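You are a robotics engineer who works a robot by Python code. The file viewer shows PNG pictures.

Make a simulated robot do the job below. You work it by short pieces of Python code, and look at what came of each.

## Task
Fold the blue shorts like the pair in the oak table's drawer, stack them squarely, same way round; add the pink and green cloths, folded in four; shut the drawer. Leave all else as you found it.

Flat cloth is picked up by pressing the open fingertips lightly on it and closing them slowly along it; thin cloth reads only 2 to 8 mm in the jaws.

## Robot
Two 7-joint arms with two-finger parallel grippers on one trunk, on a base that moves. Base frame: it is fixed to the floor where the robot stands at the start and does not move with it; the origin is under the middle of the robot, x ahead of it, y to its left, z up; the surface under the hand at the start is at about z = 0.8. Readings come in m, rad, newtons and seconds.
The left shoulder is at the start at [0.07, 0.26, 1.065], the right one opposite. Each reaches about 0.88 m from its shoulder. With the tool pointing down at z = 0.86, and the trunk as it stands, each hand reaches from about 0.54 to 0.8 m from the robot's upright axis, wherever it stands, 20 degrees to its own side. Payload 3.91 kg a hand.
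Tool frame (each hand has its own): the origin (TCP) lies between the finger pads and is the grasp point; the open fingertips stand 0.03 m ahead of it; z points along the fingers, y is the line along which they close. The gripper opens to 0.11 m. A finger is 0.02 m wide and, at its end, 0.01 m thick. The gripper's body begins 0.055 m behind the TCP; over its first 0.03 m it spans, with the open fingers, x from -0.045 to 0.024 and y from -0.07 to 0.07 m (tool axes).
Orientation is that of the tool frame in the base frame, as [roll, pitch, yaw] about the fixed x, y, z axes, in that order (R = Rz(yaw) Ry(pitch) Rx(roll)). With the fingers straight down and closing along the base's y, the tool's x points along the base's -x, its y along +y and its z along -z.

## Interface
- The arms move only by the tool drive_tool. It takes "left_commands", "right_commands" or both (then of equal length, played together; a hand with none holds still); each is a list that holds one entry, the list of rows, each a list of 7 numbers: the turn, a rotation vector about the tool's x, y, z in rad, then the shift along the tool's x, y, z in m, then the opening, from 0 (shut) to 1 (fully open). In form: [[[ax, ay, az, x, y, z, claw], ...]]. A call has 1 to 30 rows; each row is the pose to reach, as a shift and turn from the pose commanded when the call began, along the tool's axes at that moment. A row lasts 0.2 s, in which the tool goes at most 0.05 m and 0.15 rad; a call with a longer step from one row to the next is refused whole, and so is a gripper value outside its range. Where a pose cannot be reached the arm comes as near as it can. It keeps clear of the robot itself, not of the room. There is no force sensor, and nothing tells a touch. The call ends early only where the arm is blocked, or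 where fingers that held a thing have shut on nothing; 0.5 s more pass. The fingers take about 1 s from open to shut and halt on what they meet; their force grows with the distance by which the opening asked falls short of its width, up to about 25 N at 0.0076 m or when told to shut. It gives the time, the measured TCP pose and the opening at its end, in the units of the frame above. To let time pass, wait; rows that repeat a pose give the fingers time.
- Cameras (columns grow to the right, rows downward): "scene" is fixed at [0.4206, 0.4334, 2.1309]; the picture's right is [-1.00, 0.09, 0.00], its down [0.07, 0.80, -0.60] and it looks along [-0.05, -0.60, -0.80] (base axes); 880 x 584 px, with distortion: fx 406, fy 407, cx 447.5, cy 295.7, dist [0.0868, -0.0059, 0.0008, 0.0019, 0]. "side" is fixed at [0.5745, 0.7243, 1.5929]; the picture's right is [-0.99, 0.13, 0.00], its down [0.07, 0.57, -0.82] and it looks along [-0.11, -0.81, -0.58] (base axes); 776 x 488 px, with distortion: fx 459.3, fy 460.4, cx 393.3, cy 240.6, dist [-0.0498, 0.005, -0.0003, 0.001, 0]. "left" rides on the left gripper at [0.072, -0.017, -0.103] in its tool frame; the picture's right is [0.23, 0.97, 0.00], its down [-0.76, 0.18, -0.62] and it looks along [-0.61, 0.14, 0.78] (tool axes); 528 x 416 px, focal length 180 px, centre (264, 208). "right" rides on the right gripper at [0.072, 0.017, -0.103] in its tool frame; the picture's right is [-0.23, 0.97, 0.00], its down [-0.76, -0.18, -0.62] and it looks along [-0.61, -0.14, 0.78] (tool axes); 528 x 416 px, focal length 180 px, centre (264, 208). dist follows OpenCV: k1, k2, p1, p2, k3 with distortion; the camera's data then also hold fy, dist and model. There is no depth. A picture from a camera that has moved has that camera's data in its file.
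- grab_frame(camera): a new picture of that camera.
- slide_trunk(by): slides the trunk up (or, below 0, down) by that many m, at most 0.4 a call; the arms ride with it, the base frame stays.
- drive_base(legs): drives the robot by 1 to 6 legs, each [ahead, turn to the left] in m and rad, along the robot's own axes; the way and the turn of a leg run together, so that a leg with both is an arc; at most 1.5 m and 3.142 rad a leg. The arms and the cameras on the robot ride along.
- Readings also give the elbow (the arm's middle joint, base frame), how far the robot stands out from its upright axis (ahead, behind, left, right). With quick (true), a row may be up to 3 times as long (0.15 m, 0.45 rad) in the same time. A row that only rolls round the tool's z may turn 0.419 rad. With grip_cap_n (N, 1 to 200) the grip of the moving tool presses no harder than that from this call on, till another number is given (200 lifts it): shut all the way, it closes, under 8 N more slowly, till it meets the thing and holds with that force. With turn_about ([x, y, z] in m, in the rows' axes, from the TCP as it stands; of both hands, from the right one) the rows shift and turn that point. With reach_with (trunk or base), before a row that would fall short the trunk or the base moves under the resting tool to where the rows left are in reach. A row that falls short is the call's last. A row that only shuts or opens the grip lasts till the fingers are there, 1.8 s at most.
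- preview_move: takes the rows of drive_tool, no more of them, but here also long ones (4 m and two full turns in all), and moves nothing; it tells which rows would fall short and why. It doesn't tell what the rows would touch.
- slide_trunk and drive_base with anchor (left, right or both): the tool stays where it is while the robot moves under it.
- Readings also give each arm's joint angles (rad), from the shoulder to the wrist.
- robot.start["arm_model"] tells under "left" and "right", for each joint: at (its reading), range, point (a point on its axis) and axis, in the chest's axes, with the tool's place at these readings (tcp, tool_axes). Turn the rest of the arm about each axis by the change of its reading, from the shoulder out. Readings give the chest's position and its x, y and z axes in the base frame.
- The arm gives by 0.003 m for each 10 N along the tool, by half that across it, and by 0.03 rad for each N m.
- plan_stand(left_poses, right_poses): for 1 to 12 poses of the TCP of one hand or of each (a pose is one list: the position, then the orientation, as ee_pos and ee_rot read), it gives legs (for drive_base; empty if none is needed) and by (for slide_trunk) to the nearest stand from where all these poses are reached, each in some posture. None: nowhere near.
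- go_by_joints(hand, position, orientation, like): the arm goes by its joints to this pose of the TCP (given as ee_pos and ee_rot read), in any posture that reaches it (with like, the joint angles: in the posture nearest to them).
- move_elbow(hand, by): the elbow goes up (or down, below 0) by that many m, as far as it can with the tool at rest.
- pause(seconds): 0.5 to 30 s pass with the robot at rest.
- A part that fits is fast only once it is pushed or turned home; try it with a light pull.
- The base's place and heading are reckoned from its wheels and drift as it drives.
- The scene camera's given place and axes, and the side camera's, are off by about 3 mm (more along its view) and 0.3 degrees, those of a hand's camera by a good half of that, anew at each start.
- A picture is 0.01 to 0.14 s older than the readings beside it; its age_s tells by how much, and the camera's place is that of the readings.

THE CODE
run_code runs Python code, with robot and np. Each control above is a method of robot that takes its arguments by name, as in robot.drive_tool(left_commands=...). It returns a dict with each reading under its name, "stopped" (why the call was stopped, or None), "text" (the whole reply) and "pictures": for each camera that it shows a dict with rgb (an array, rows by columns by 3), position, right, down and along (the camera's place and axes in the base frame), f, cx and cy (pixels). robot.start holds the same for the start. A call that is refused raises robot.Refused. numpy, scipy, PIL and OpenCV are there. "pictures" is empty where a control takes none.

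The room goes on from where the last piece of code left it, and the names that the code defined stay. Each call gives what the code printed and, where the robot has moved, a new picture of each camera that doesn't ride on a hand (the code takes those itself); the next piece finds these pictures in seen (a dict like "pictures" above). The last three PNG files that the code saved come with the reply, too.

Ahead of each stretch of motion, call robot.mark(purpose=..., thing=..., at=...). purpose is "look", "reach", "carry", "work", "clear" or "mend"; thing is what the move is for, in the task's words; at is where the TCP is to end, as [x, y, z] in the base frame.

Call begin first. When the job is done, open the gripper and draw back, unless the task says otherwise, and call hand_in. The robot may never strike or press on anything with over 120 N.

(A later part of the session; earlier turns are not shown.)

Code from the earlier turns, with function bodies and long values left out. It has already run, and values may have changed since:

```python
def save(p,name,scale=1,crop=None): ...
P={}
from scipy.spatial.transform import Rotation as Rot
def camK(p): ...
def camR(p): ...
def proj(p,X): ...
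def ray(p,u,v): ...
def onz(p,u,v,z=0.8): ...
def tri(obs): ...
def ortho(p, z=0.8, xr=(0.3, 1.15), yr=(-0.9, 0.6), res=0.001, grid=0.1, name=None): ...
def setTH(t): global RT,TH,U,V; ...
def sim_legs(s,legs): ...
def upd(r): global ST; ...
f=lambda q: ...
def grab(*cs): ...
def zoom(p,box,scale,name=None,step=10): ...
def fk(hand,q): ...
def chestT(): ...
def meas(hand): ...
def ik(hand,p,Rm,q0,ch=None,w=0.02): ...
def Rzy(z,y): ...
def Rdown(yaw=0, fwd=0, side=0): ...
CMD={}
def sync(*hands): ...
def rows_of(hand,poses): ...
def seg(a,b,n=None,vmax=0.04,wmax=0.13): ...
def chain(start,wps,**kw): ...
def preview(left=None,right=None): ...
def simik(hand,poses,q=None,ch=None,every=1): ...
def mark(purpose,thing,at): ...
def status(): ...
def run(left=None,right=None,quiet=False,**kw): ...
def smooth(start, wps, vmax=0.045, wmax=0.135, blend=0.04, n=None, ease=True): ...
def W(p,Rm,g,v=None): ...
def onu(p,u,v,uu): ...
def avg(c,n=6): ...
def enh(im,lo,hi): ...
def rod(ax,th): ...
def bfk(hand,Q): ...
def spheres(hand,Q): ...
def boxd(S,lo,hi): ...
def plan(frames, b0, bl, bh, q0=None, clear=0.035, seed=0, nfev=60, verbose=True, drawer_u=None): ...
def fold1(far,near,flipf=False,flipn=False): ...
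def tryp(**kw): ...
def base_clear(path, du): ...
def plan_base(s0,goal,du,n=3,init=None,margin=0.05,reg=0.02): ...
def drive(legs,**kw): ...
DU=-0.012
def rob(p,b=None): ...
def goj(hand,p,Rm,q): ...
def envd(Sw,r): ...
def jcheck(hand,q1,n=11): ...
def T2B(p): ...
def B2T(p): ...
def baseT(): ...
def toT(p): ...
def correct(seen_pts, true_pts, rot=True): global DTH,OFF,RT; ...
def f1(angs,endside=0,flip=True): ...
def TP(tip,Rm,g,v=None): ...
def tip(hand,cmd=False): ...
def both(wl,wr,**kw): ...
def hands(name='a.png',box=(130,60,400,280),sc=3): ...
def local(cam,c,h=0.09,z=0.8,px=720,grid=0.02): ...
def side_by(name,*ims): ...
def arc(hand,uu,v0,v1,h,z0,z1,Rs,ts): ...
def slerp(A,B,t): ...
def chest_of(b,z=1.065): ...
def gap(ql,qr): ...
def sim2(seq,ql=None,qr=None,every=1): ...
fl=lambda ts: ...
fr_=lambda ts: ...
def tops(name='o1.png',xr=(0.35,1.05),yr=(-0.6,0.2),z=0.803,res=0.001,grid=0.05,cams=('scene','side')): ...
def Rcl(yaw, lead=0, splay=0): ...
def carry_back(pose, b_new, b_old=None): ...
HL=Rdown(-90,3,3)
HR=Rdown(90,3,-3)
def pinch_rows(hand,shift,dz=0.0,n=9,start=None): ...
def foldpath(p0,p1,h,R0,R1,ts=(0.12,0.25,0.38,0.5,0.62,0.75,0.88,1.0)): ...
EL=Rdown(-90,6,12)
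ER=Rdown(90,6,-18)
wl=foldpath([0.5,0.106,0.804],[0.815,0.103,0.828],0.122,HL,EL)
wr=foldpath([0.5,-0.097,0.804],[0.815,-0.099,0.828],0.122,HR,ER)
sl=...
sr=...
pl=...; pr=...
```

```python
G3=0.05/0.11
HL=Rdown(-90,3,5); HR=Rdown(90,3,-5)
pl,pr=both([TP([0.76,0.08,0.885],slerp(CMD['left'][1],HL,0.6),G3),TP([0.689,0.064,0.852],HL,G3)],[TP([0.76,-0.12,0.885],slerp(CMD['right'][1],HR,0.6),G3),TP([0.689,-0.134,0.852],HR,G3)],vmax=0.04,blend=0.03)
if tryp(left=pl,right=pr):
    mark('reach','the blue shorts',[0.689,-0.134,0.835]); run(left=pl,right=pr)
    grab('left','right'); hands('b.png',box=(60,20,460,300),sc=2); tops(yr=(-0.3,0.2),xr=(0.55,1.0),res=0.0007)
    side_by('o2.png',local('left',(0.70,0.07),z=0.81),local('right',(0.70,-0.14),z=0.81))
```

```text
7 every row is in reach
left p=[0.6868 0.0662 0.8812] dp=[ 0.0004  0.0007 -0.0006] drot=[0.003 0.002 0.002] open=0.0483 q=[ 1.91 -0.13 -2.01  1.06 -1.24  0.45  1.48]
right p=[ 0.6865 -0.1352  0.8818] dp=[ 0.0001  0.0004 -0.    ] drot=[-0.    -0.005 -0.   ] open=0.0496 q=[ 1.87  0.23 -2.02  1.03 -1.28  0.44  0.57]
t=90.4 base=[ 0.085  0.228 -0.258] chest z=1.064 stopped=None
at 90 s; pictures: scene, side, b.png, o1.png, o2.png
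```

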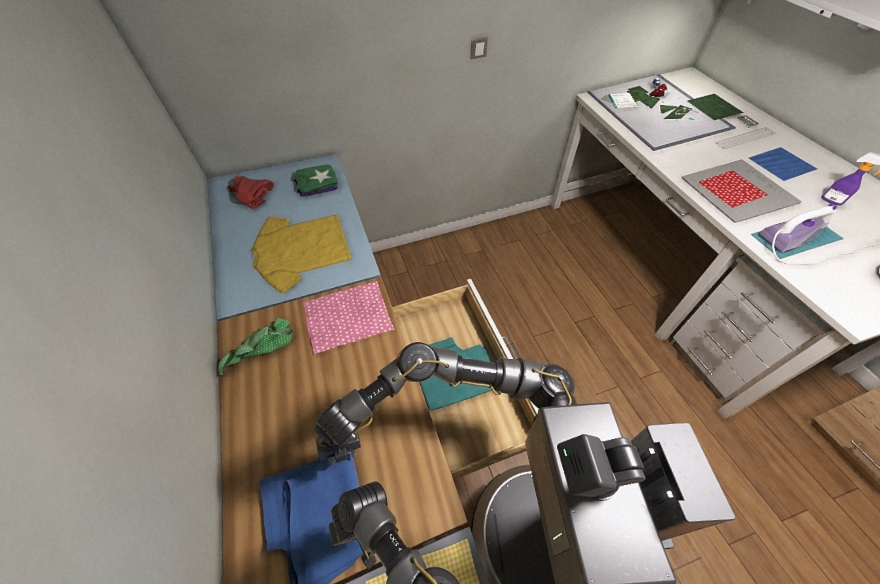

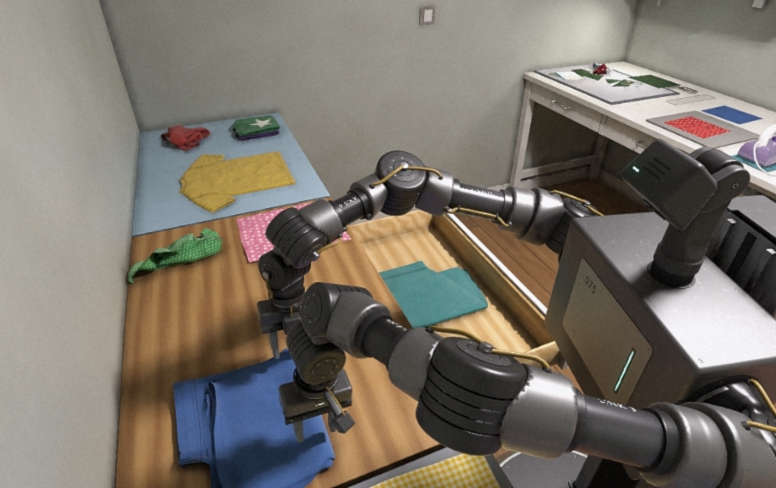

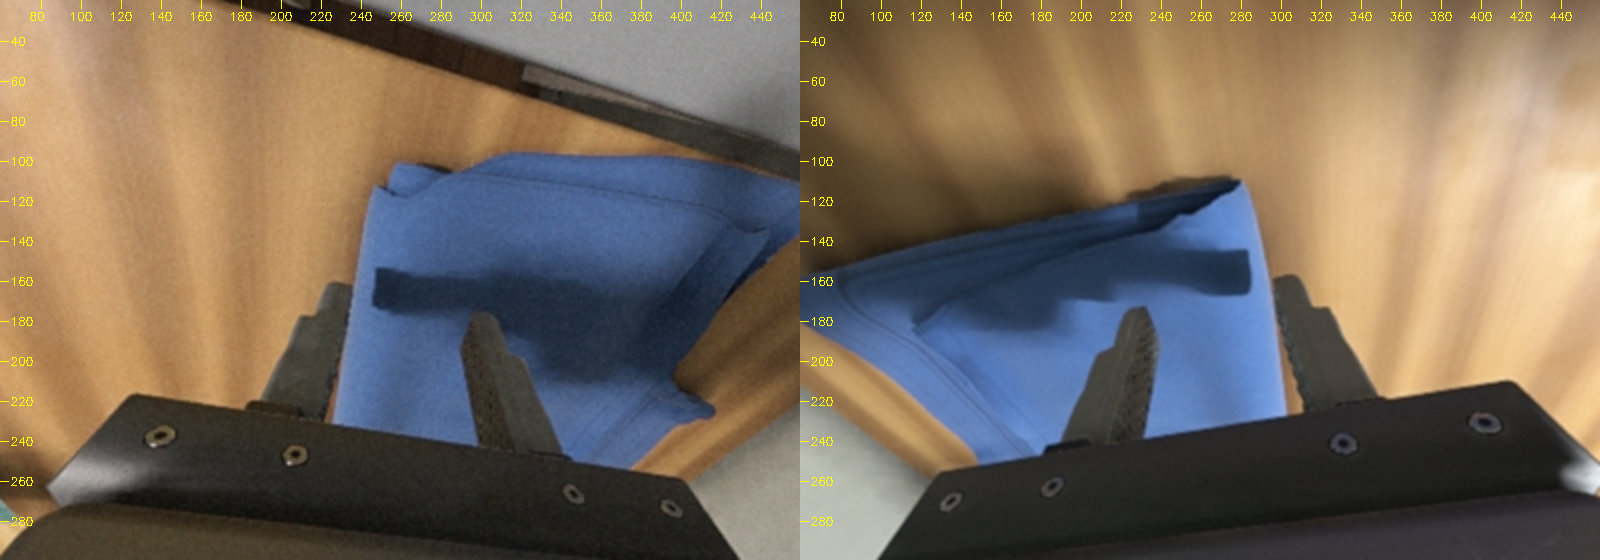

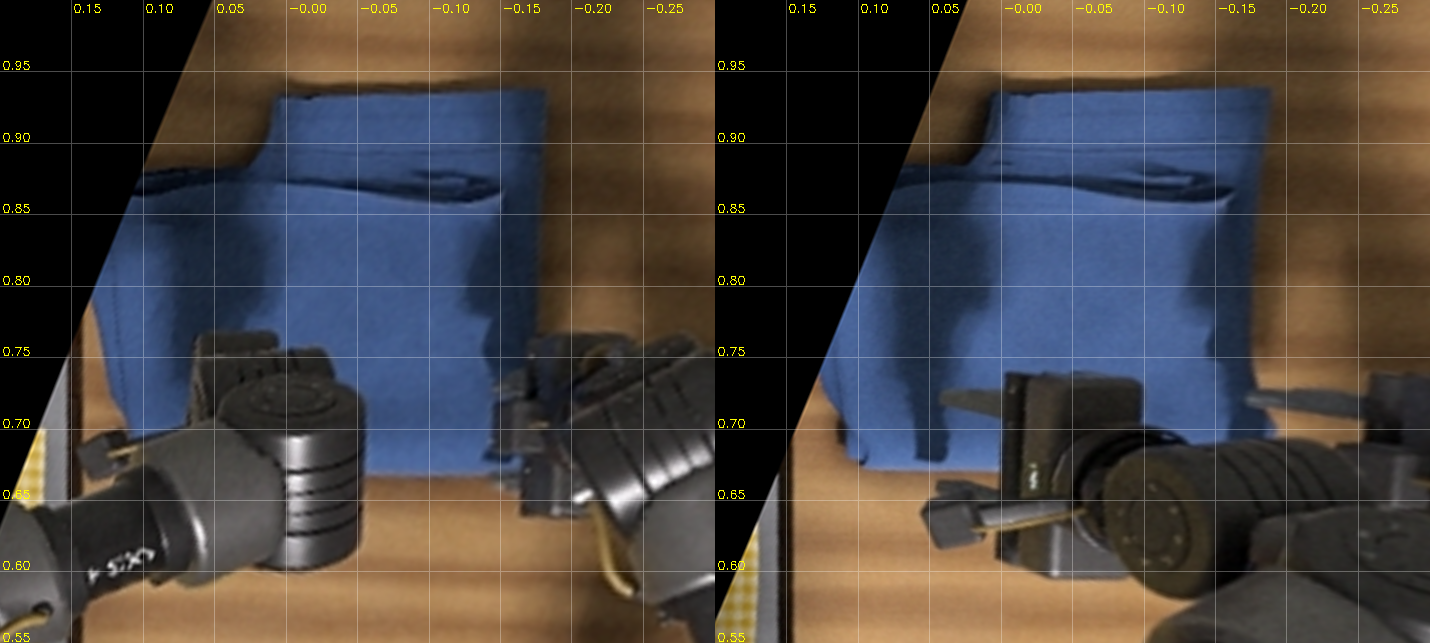

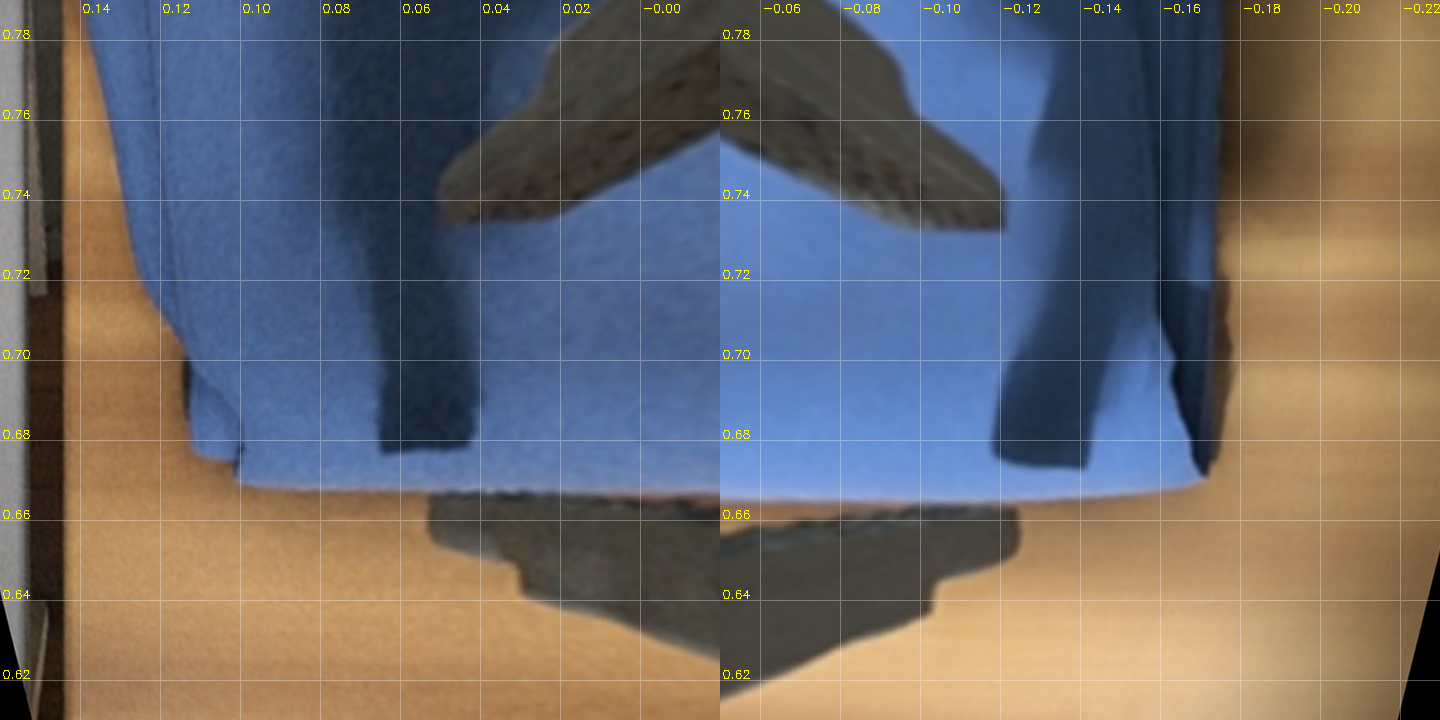

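```python
HL=Rdown(-90,3,7); HR=Rdown(90,3,-7)
pl,pr=both([TP([0.686,0.066,0.83],HL,G3),TP([0.686,0.066,0.8032],HL,G3,0.01)],[TP([0.684,-0.132,0.83],HR,G3),TP([0.684,-0.132,0.8032],HR,G3,0.01)],vmax=0.02,blend=0.01)
if tryp(left=pl,right=pr):
    run(left=pl,right=pr); print(tip('left'),tip('right'))
    dl=meas('left')[0][2]-CMD['left'][0][2]; dr=meas('right')[0][2]-CMD['right'][0][2]
    grab('left','right'); hands('a.png',box=(170,90,370,250),sc=4)
    if 0.0005<dl<0.005 and 0.0005<dr<0.005:
        mark('carry','the blue shorts',[0.70,-0.132,0.835])
        run(left=pinch_rows('left',[0.016,0,0],dl-0.003),right=pinch_rows('right',[0.016,0,0],dr-0.003))
        grab('left','right'); hands('b.png',box=(170,90,370,250),sc=4); tops(yr=(-0.3,0.2),xr=(0.55,1.0),res=0.0007)
```

```text
5 every row is in reach
left p=[0.6824 0.0682 0.8354] dp=[0.0001 0.0006 0.0025] drot=[-0.004 -0.003  0.001] open=0.0485 q=[ 1.84 -0.11 -2.03  1.15 -1.16  0.31  1.56]
right p=[ 0.68   -0.1327  0.8352] dp=[-0.0003  0.0009  0.0023] drot=[-0.003 -0.007  0.002] open=0.0498 q=[ 1.79  0.29 -1.98  1.15 -1.2   0.3   0.64]
t=91.8 base=[ 0.085  0.228 -0.258] chest z=1.066 stopped=None
[0.6862 0.0665 0.8057] [ 0.6839 -0.1312  0.8055]
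left p=[0.6968 0.0664 0.8392] dp=[-0.0015 -0.0011  0.0068] drot=[-0.006 -0.003  0.001] open=0.0084 q=[ 1.83 -0.13 -2.06  1.06 -1.16  0.36  1.5 ]
right p=[ 0.6944 -0.1321  0.8376] dp=[-0.0019  0.0014  0.0054] drot=[ 0.004 -0.005 -0.   ] open=0.0108 q=[ 1.78  0.23 -2.    1.03 -1.2   0.35  0.58]
t=94.0 base=[ 0.085  0.228 -0.258] chest z=1.065 stopped=None
at 94 s; pictures: scene, side, a.png, b.png, o1.png
```

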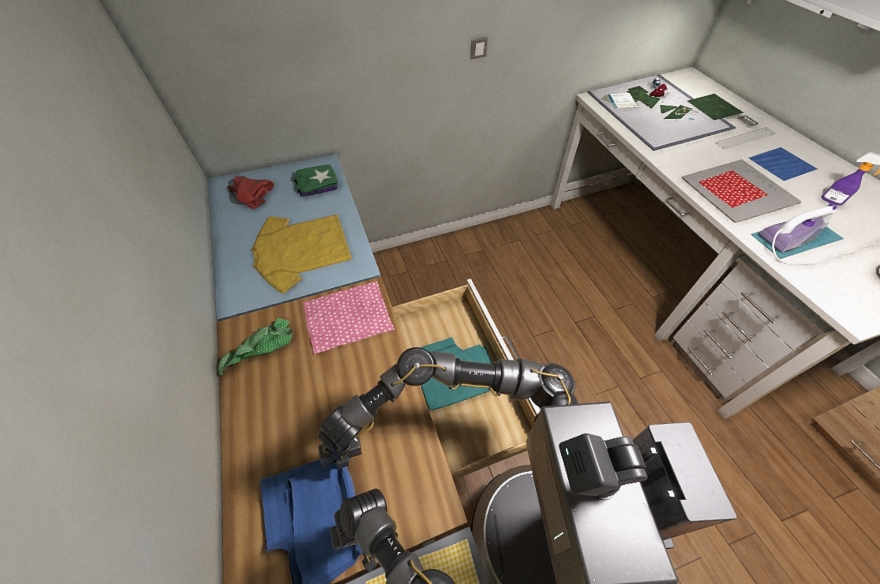

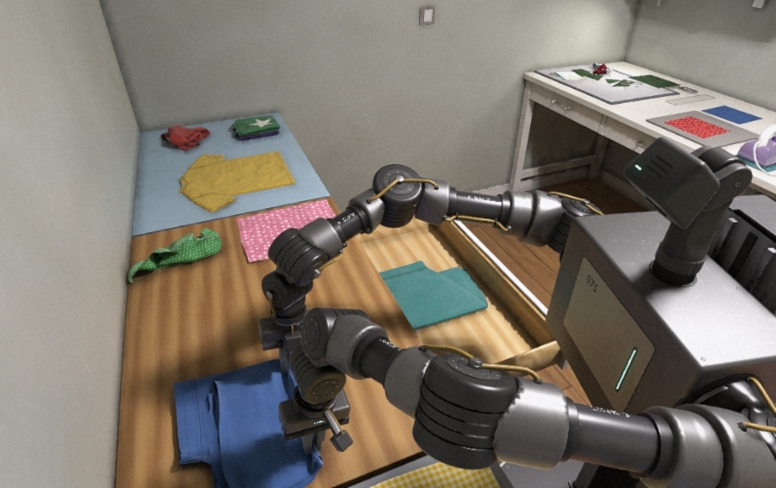

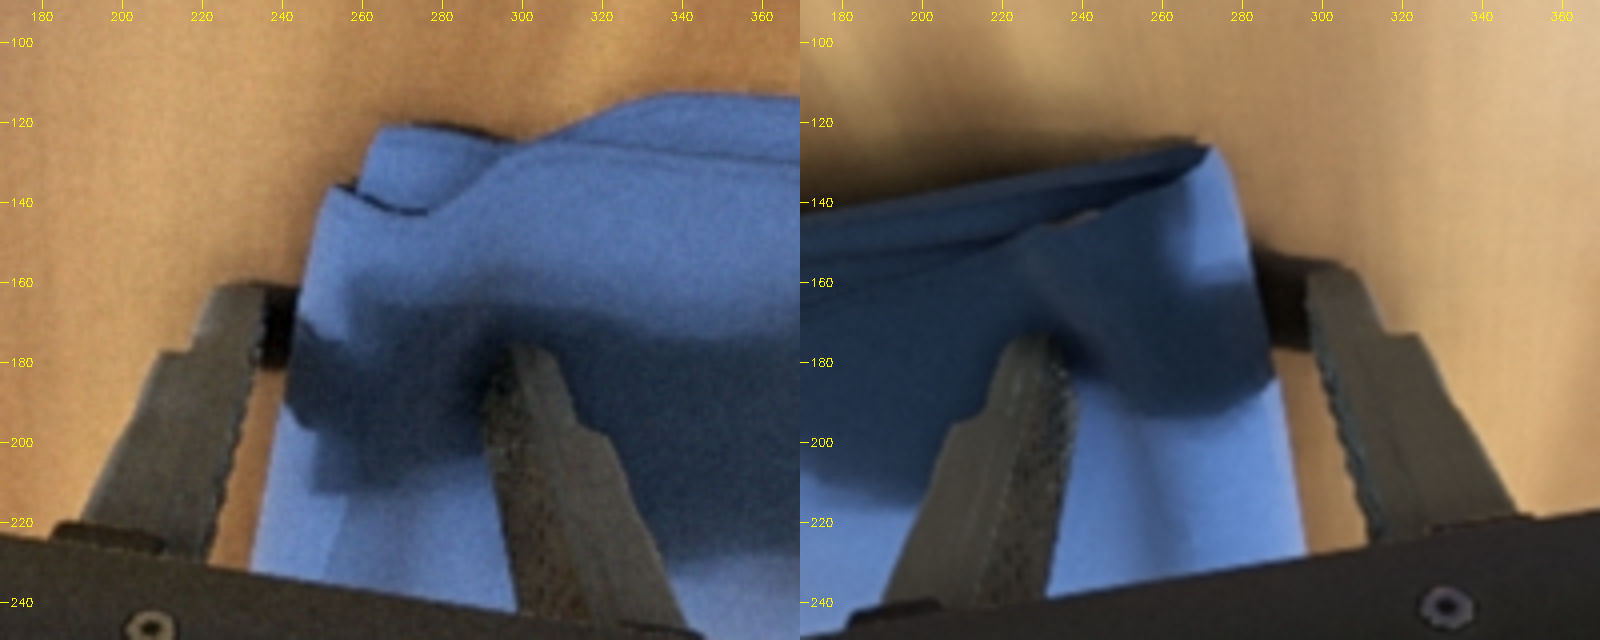

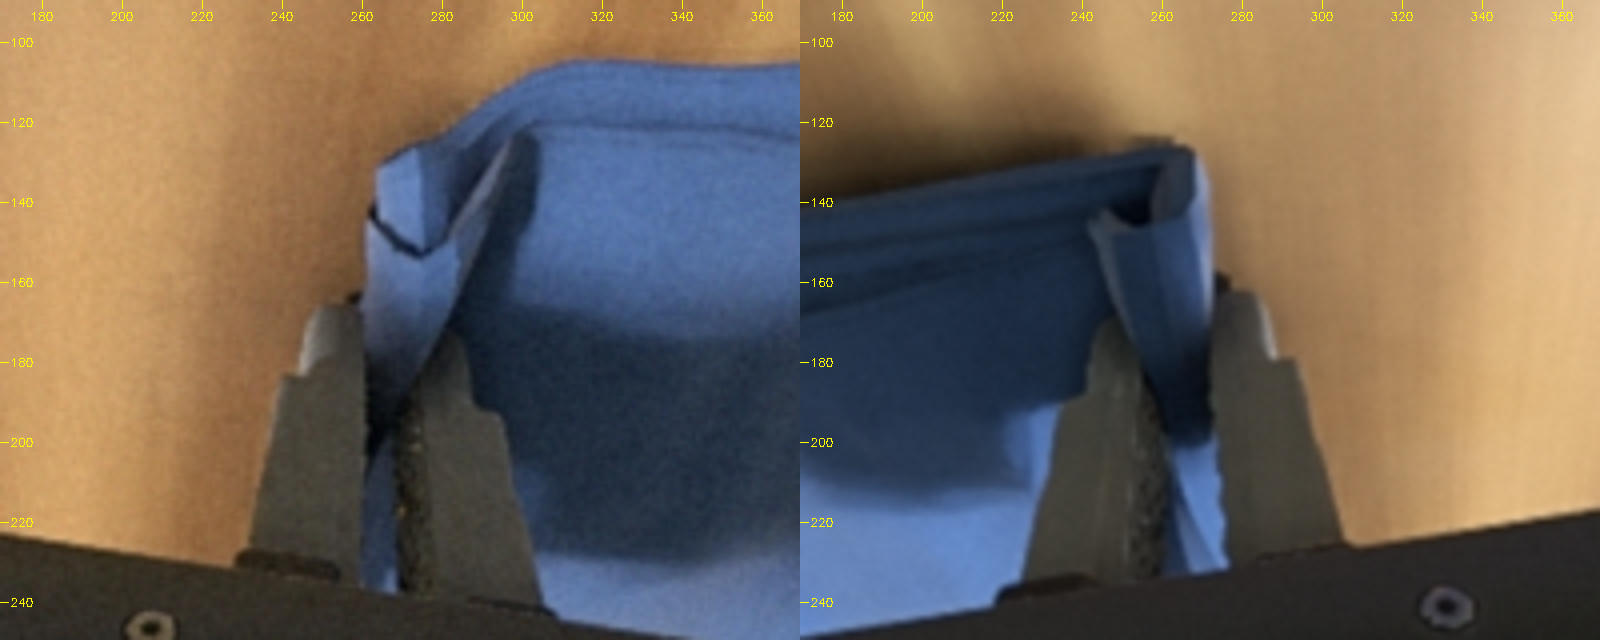

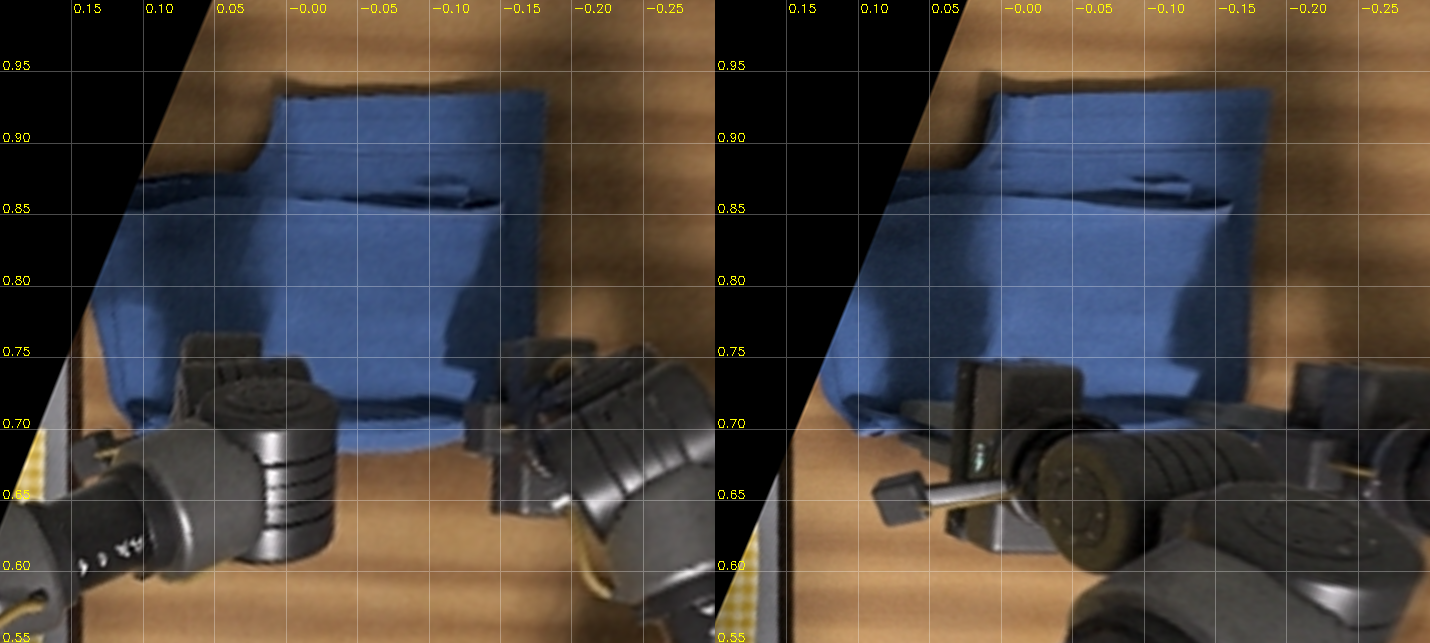

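```python
b=baseT(); BN=np.array([-0.27,-0.50,0.55])
lg,p=plan_base(b,BN,DU,init=[[-0.3,1.3],[-0.6,0.1],[-0.1,-0.6]],margin=0.06); print((p[:,1]+0.6*np.sin(p[:,2])).max())
SP=0.198
LL=Rdown(0,4,-5); LR=Rdown(180,-12,3)
tl=carry_back(TP([0.14,-0.36,1.10],Rdown(0,8,-8),0),BN); tr=carry_back(TP([0.14+SP,-0.36,1.10],Rdown(180,-4,4),0),BN)
print(tl[0],tr[0])
wl=[TP([0.72,0.066,0.88],HL,0),TP([0.735,0.066,1.0],HL,0),TP([0.70,0.06,1.075],HL,0),tl]
wr=[TP([0.72,-0.132,0.88],HR,0),TP([0.735,-0.132,1.0],HR,0),TP([0.71,-0.138,1.075],HR,0),tr]
def pair(wl,wr,**kw):
    # same timing for both hands on every stretch
    vm=kw.pop('vmax',0.03); wl=[list(w[:3]) for w in wl]; wr=[list(w[:3]) for w in wr]
    pl_=[CMD['left']]+wl; pr_=[CMD['right']]+wr; vs=kw.pop('vs',[vm]*len(wl))
    for i in range(len(wl)):
        dl=np.linalg.norm(pl_[i+1][0]-pl_[i][0]); dr=np.linalg.norm(pr_[i+1][0]-pr_[i][0])
        an=max(np.linalg.norm(Rot.from_matrix(q[i][1].T@q[i+1][1]).as_rotvec()) for q in (pl_,pr_))
        T=max(dl/vs[i],dr/vs[i],an/0.125,0.3)
        wl[i].append(max(dl,1e-6)/T); wr[i].append(max(dr,1e-6)/T)
    return both(wl,wr,vmax=vm,**kw)
pl,pr=pair(wl,wr,vmax=0.028,blend=0.03)
print([round(float(np.linalg.norm((a[0]+0.03*a[1][:,2])-(c[0]+0.03*c[1][:,2]))),3) for a,c in zip(pl,pr)])
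sim2([(a,c,None) for a,c in zip(pl,pr)],every=4); tryp(left=pl,right=pr)
```

```text
legs [[-0.28, 1.49], [-0.526, 0.371], [-0.11, -1.052]] end [-0.27 -0.5   0.55] clear col 0.060 legs 0.128 max heading 1.60
0.6748378795170047
[0.4701 0.0347 1.1294] [ 0.6068 -0.1114  1.1299]
[0.198, 0.198, 0.198, 0.198, 0.198, 0.198, 0.198, 0.198, 0.198, 0.198, 0.198, 0.196, 0.191, 0.188, 0.186, 0.186, 0.187, 0.189, 0.193, 0.197, 0.198]
0 L [ 1.83 -0.14 -2.07  1.04 -1.16  0.37  1.49] 0.000 R [ 1.78  0.22 -2.02  0.99 -1.2   0.37  0.57] 0.000 gap 0.092
4 L [ 1.98 -0.21 -2.14  0.83 -1.26  0.63  1.34] 0.000 R [ 1.91  0.04 -2.19  0.66 -1.32  0.69  0.38] 0.000 gap 0.063
8 L [ 2.13 -0.37 -2.54  0.57 -1.22  1.16  1.23] 0.002 R [ 2.05 -0.1  -2.54  0.49 -1.34  1.16  0.31] 0.022 gap 0.022
12 L [ 2.34 -0.34 -2.38  0.77 -1.28  1.18  1.44] 0.000 R [ 2.24 -0.05 -2.54  0.69 -1.36  1.2   0.22] 0.031 gap 0.023
16 L [ 2.36 -0.14 -1.78  1.18 -1.44  0.82  2.11] 0.000 R [ 2.34 -0.04 -2.54  0.87 -1.44  1.13 -0.15] 0.009 gap 0.023
20 L [ 2.34 -0.09 -1.5   1.42 -1.44  0.71  2.68] 0.000 R [ 2.43 -0.05 -2.54  1.03 -1.44  1.12 -0.36] 0.002 gap 0.022
21 left hand would fall short: row 11, 12, 13 (row 11: the arm would meet the robot's body; short by 0.026 m and 0.0 rad; another posture of the arm reaches the last pose; with reach_with the robot looks for a place from which the rows are in reach)
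right hand would fall short: row 8, 9, 10, 11, 12, 13, 14, 15, 16, 17, 18 (row 8: joint 3 at its end (1 is at the shoulder); short by 0.01 m and 0.0 rad; another posture of the arm reaches the last pose; with reach_with the robot looks for a place from which the rows are in reach)
at 94 s; pictures: scene, side
```

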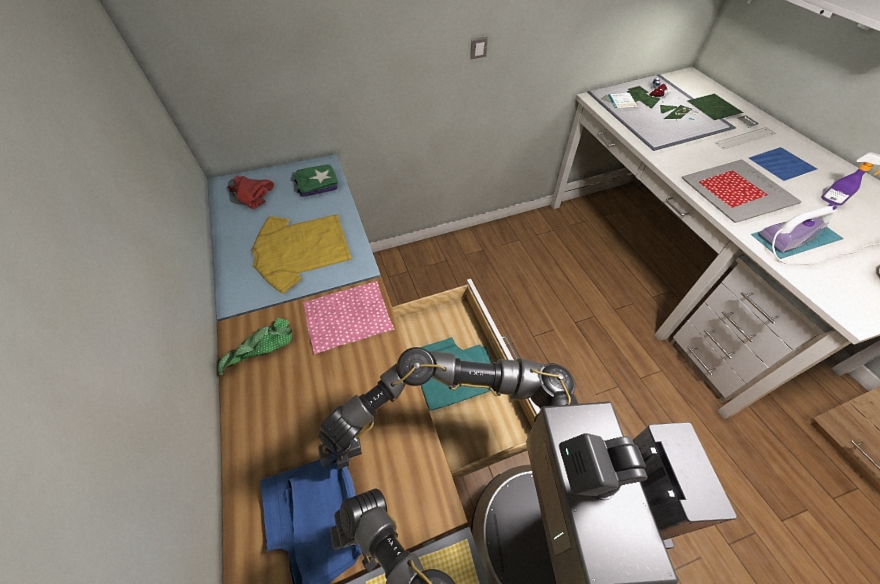

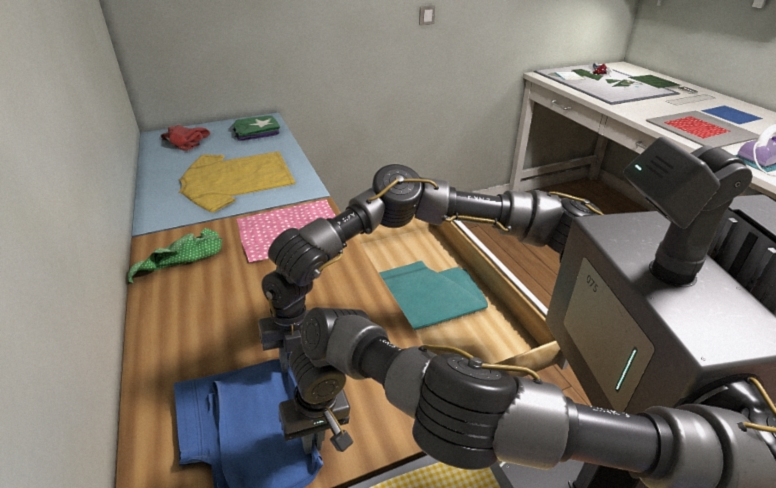

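```python
def pair_poses(k):
    cu,cv,z,phi,lead,sl,sr,sp,g=k; d=np.array([np.cos(np.radians(phi)),np.sin(np.radians(phi)),0]); c=np.array([cu,cv,z])
    return TP(c-d*sp/2,Rdown(phi,sl,lead),g),TP(c+d*sp/2,Rdown(phi+180,sr,-lead),g)
def pairpath(keys,vs,blend=1.0,wmax=0.12):
    keys=[np.array(k,float) for k in keys]; vs=vs if hasattr(vs,'__len__') else [vs]*(len(keys)-1); D=[keys[0]]
    for a,c,v in zip(keys[:-1],keys[1:],vs):
        A,C=pair_poses(a),pair_poses(c)
        T=max(max(np.linalg.norm(x[0]-y[0])/v,np.linalg.norm(Rot.from_matrix(x[1].T@y[1]).as_rotvec())/wmax) for x,y in zip(A,C)); T=max(T,0.5)
        n=int(np.ceil(20*T)); D+=[a+(c-a)*i/n for i in range(1,n+1)]
    Y=np.array(D); w=int(20*blend); ker=np.hanning(2*w+3)[1:-1]; ker/=ker.sum()
    Yp=np.vstack([np.repeat(Y[:1],2*w,0),Y,np.repeat(Y[-1:],2*w,0)]); Z=np.stack([np.convolve(Yp[:,j],ker,'valid') for j in range(9)],1)
    n=int(np.ceil((len(Z)-1)/20)); s=np.linspace(0,len(Z)-1,n+1)[1:]
    Zi=np.stack([np.interp(s,np.arange(len(Z)),Z[:,j]) for j in range(9)],1)
    ps=[pair_poses(z) for z in Zi]; return [p[0] for p in ps],[p[1] for p in ps]
k0=[0.701,-0.033,0.806,-90,7,3,3,0.198,0]
keys=[k0,[0.705,-0.033,0.87,-90,9,3,3,0.198,0],[0.66,-0.03,1.0,-88,12,5,5,0.198,0],[0.58,-0.035,1.09,-75,8,7,3,0.198,0],[0.53,-0.04,1.10,-48,0,8,0,0.198,0]]
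pl,pr=pairpath(keys,0.028)
sim2([(a,c,None) for a,c in zip(pl,pr)],every=4); tryp(left=pl,right=pr)
```

```text
0 L [ 1.83 -0.13 -2.06  1.05 -1.16  0.37  1.5 ] 0.000 R [ 1.79  0.22 -2.02  0.99 -1.21  0.37  0.57] 0.000 gap 0.093
4 L [ 2.01 -0.11 -1.98  1.13 -1.26  0.42  1.54] 0.000 R [ 1.95  0.27 -1.96  1.09 -1.3   0.42  0.58] 0.000 gap 0.096
8 L [ 2.19 -0.08 -1.86  1.24 -1.38  0.49  1.64] 0.000 R [ 2.12  0.33 -1.91  1.18 -1.41  0.51  0.56] 0.000 gap 0.107
12 L [ 2.37 -0.11 -1.77  1.32 -1.43  0.66  1.93] 0.000 R [ 2.34  0.28 -2.11  1.19 -1.44  0.79  0.33] 0.000 gap 0.087
16 L [ 2.44 -0.15 -1.64  1.41 -1.43  0.76  2.5 ] 0.000 R [ 2.43  0.08 -2.41  1.09 -1.42  1.09 -0.18] 0.000 gap 0.052
18 L [ 2.44 -0.16 -1.59  1.42 -1.44  0.76  2.66] 0.000 R [ 2.45  0.04 -2.47  1.09 -1.4   1.13 -0.28] 0.000 gap 0.038
19 every row is in reach
at 94 s; pictures: scene, side
```

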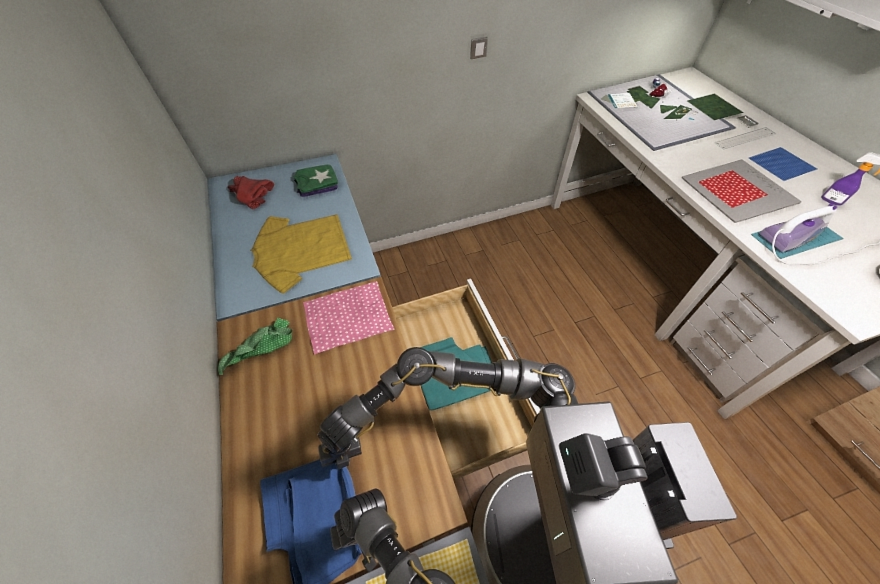

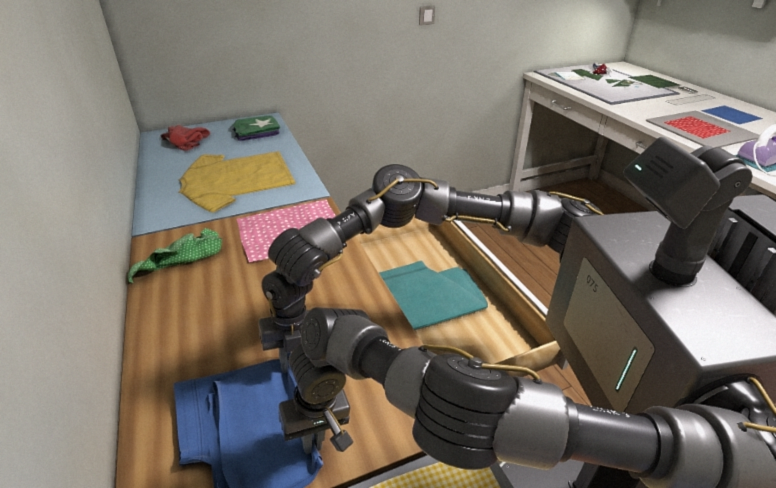

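```python
mark('carry','the blue shorts',[0.345,-0.27,0.74])
run(left=pl,right=pr); KP=keys[-1]
grab(); hands('b.png',box=(60,20,460,300),sc=2)
side_by('a.png',zoom(P['side'],(200,150,520,488),2,None,20)[:676],zoom(P['scene'],(270,246,590,584),2,None,20)[:676])
```

```text
left p=[0.4623 0.0369 1.1287] dp=[ 0.0013  0.0002 -0.001 ] drot=[-0.001  0.004 -0.002] open=0.0080 q=[ 2.52 -0.15 -1.71  1.48 -1.25  0.84  2.74]
right p=[ 0.597  -0.1129  1.1295] dp=[ 0.0007  0.0007 -0.0005] drot=[-0.     0.005 -0.005] open=0.0086 q=[ 2.5   0.04 -2.56  1.18 -1.2   1.18 -0.11]
t=98.3 base=[ 0.085  0.228 -0.258] chest z=1.065 stopped=None
at 100 s; pictures: scene, side, b.png, a.png
```

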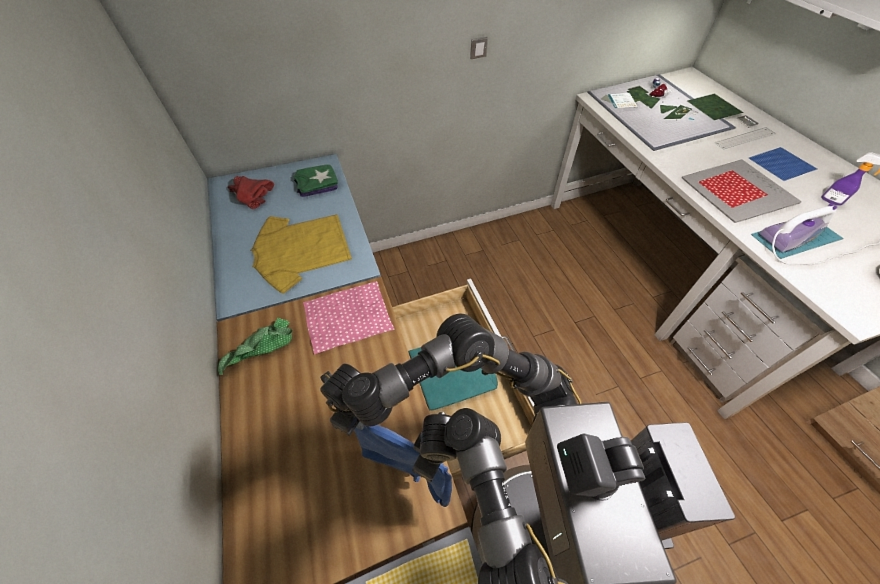

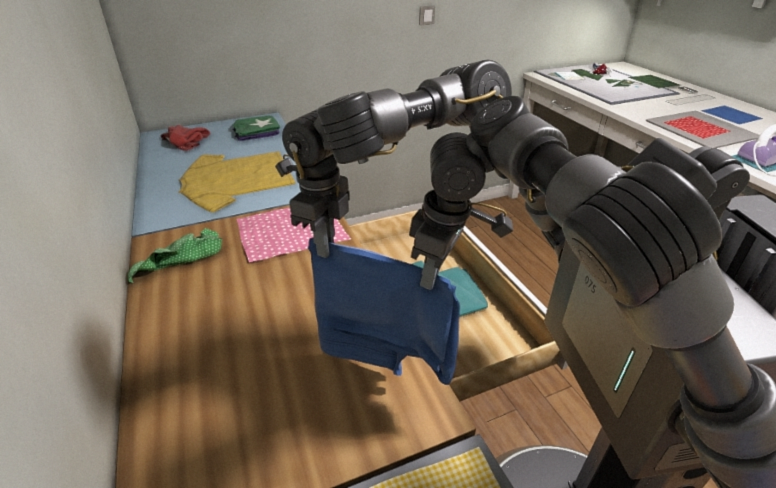

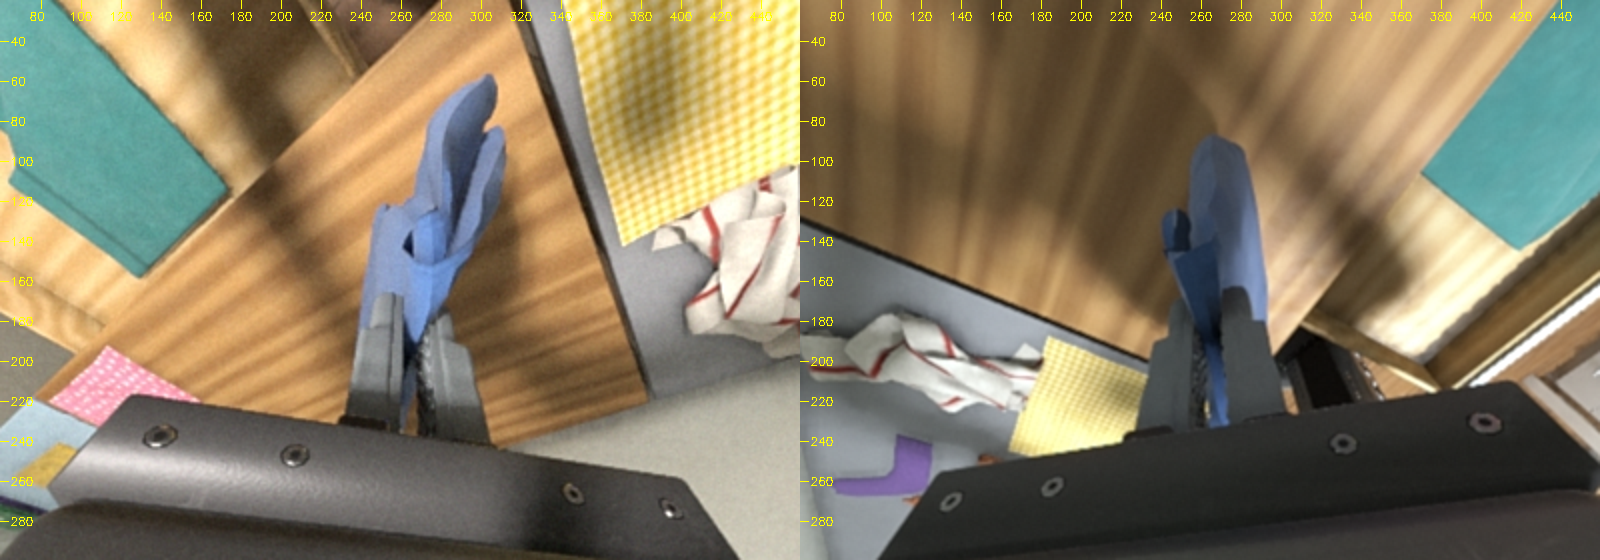

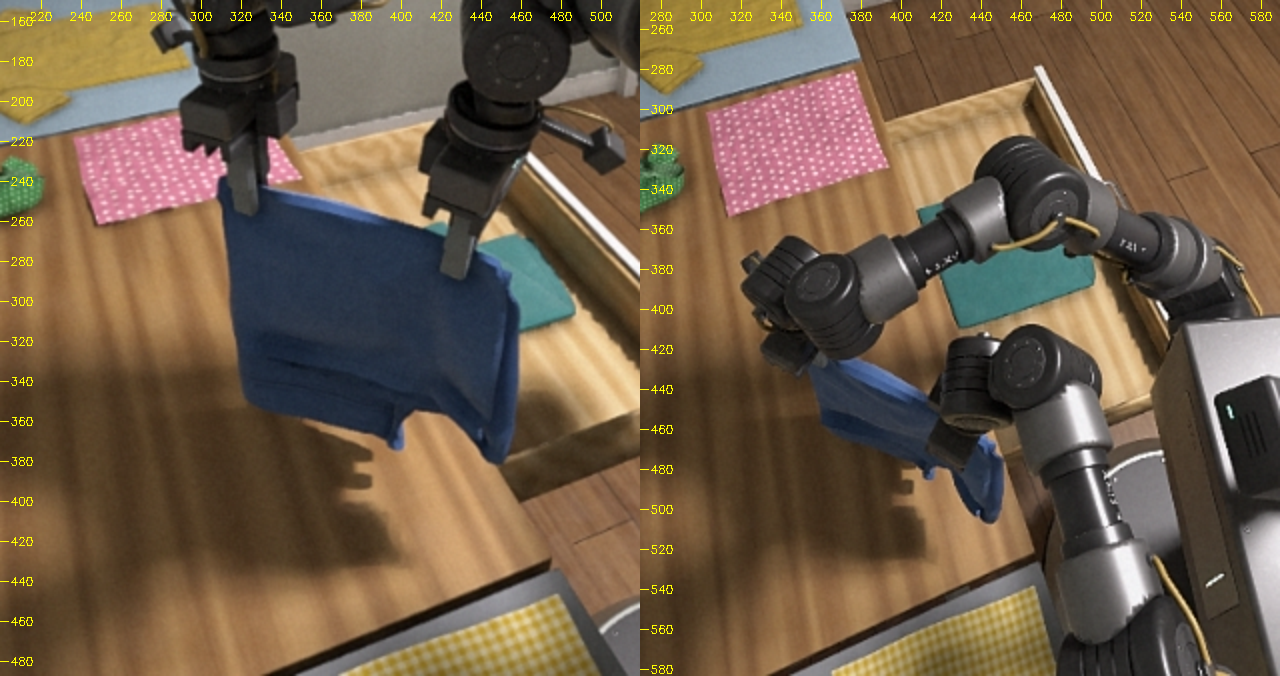

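```python
lg,p=plan_base(baseT(),BN,DU,init=[[-0.3,1.3],[-0.6,0.1],[-0.1,-0.6]],margin=0.06)
mark('carry','the blue shorts',[0.345,-0.27,0.74])
drive(lg); sync()
grab(); hands('b.png',box=(60,20,460,300),sc=2)
tops('o2.png',cams=('left','right'),xr=(-0.05,0.6),yr=(-0.8,0.1),z=0.68,res=0.0012)
tops('o1.png',cams=('left','right'),xr=(0.2,0.85),yr=(-0.9,0.0),z=0.802,res=0.0012)
```

```text
legs [[-0.28, 1.49], [-0.526, 0.371], [-0.11, -1.052]] end [-0.27 -0.5   0.55] clear col 0.060 legs 0.128 max heading 1.60
left p=[ 0.1161 -0.362   1.129 ] dp=[-0.003  -0.0014 -0.0007] drot=[-0.003  0.002  0.001] open=0.0078 q=[ 2.52 -0.14 -1.71  1.48 -1.25  0.84  2.74]
right p=[ 0.3178 -0.3692  1.1293] dp=[-0.0033 -0.0009 -0.0007] drot=[ 0.002 -0.     0.005] open=0.0078 q=[ 2.51  0.04 -2.54  1.19 -1.19  1.17 -0.11]
t=109.9 base=[-0.28  -0.496  0.542] chest z=1.065 stopped=None
at 113 s; pictures: scene, side, b.png, o2.png, o1.png
```

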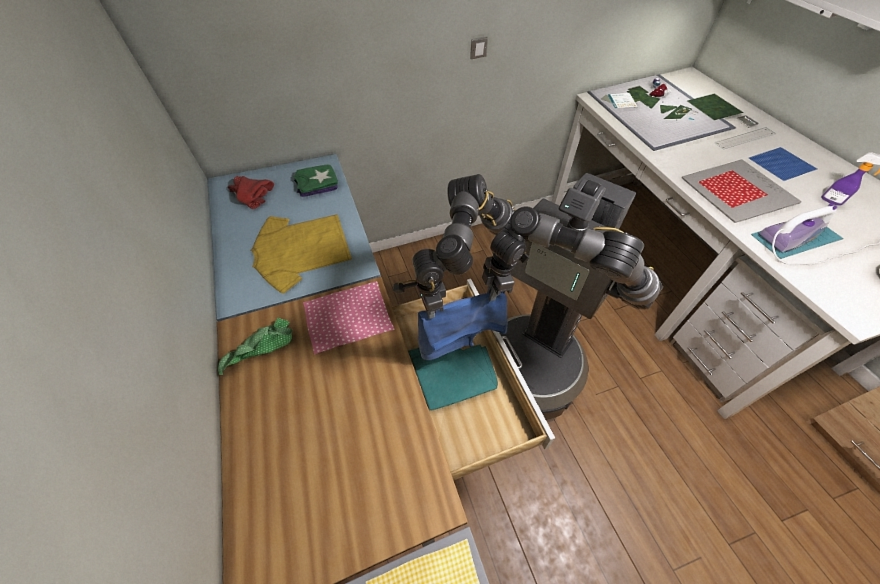

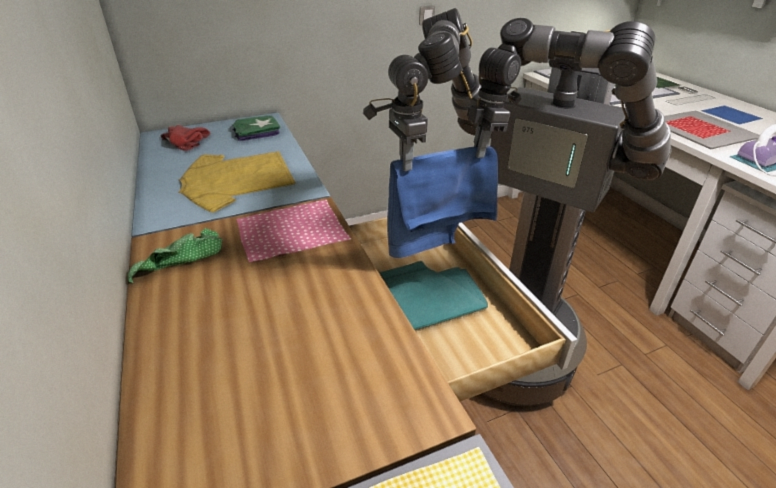

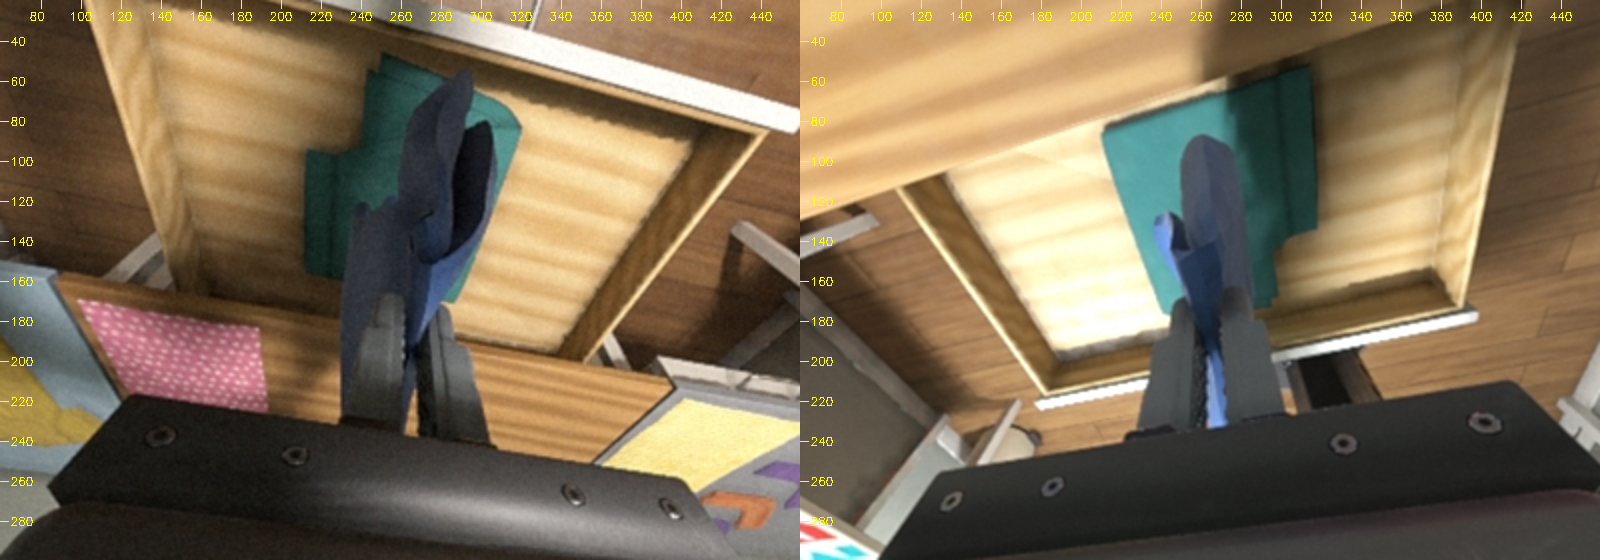

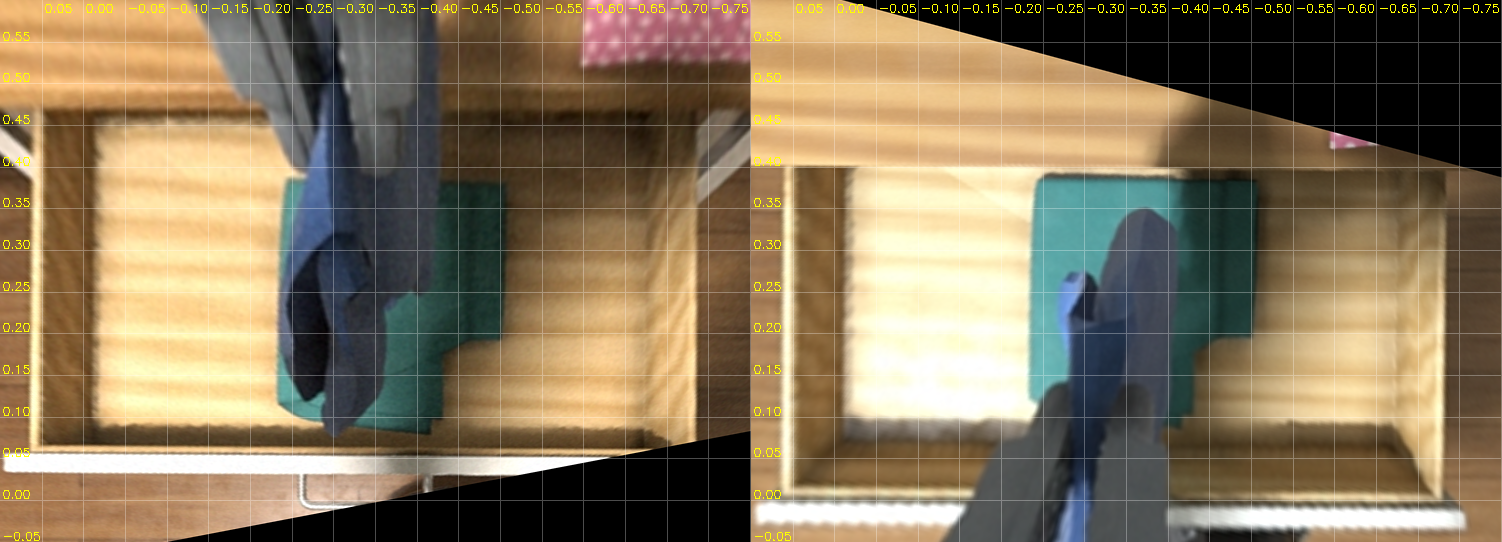

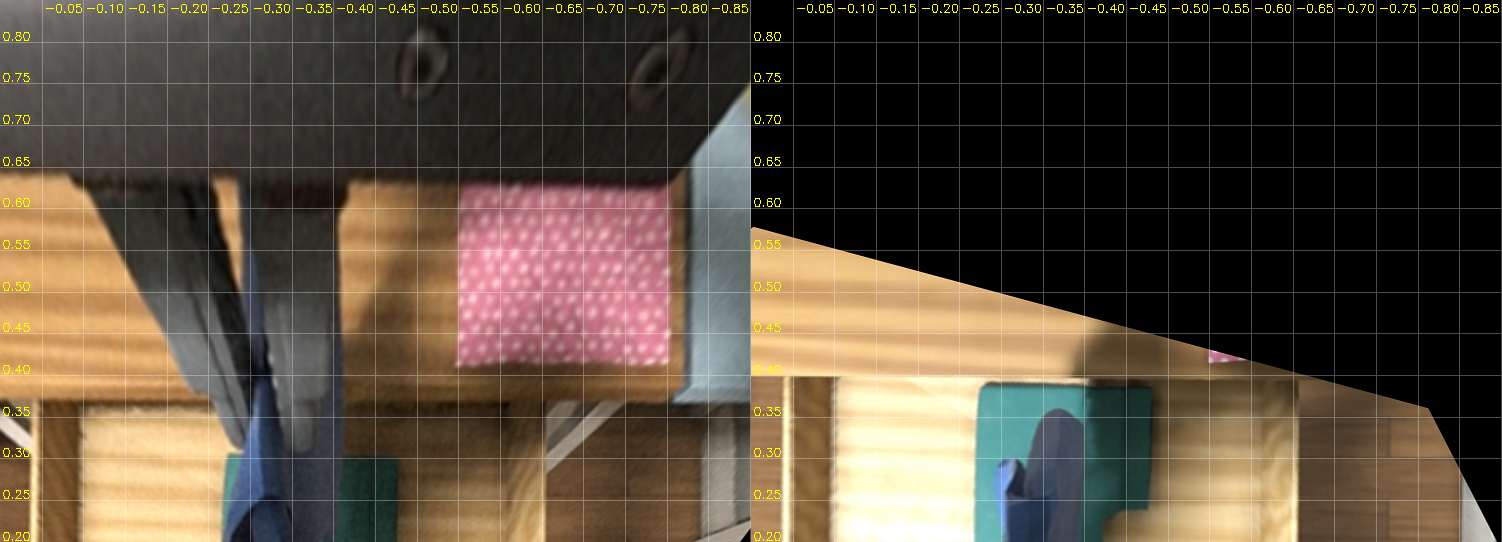

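```python
correct([[0.195,-0.506]],[[0.198,-0.505]],rot=False); sync()
P['scene']=avg('scene',4); P['side']=avg('side',4)
side_by('a.png',enh(zoom(P['side'],(375,135,510,270),6,None,10),0,200),enh(zoom(P['scene'],(395,260,530,395),6,None,10),0,200))
print(tip('left'),tip('right'))
for nm,uv in [('floor R far',(160,165)),('floor L',(340,198))]: pass
Lq=toT(P['left']);Rq=toT(P['right'])
print('teal waist corner',tri([(Lq,212.5,94),(Rq,318,133.5)]))
print('teal far waist corner',tri([(Lq,212,156),(Rq,314,53)]))
```

```text
turn 0.0000 shift at points [0.003 0.001] resid [[0.0, 0.0]]
[ 0.1232 -0.3612  1.0993] [ 0.3208 -0.3681  1.0993]
teal waist corner (array([ 0.1978, -0.501 ,  0.6745]), [array([0.4, 0.1]), array([ 0.4, -0.1])])
teal far waist corner (array([ 0.3845, -0.5051,  0.6786]), [array([0.2, 0. ]), array([ 0.3, -0.1])])
at 113 s; pictures: a.png
```

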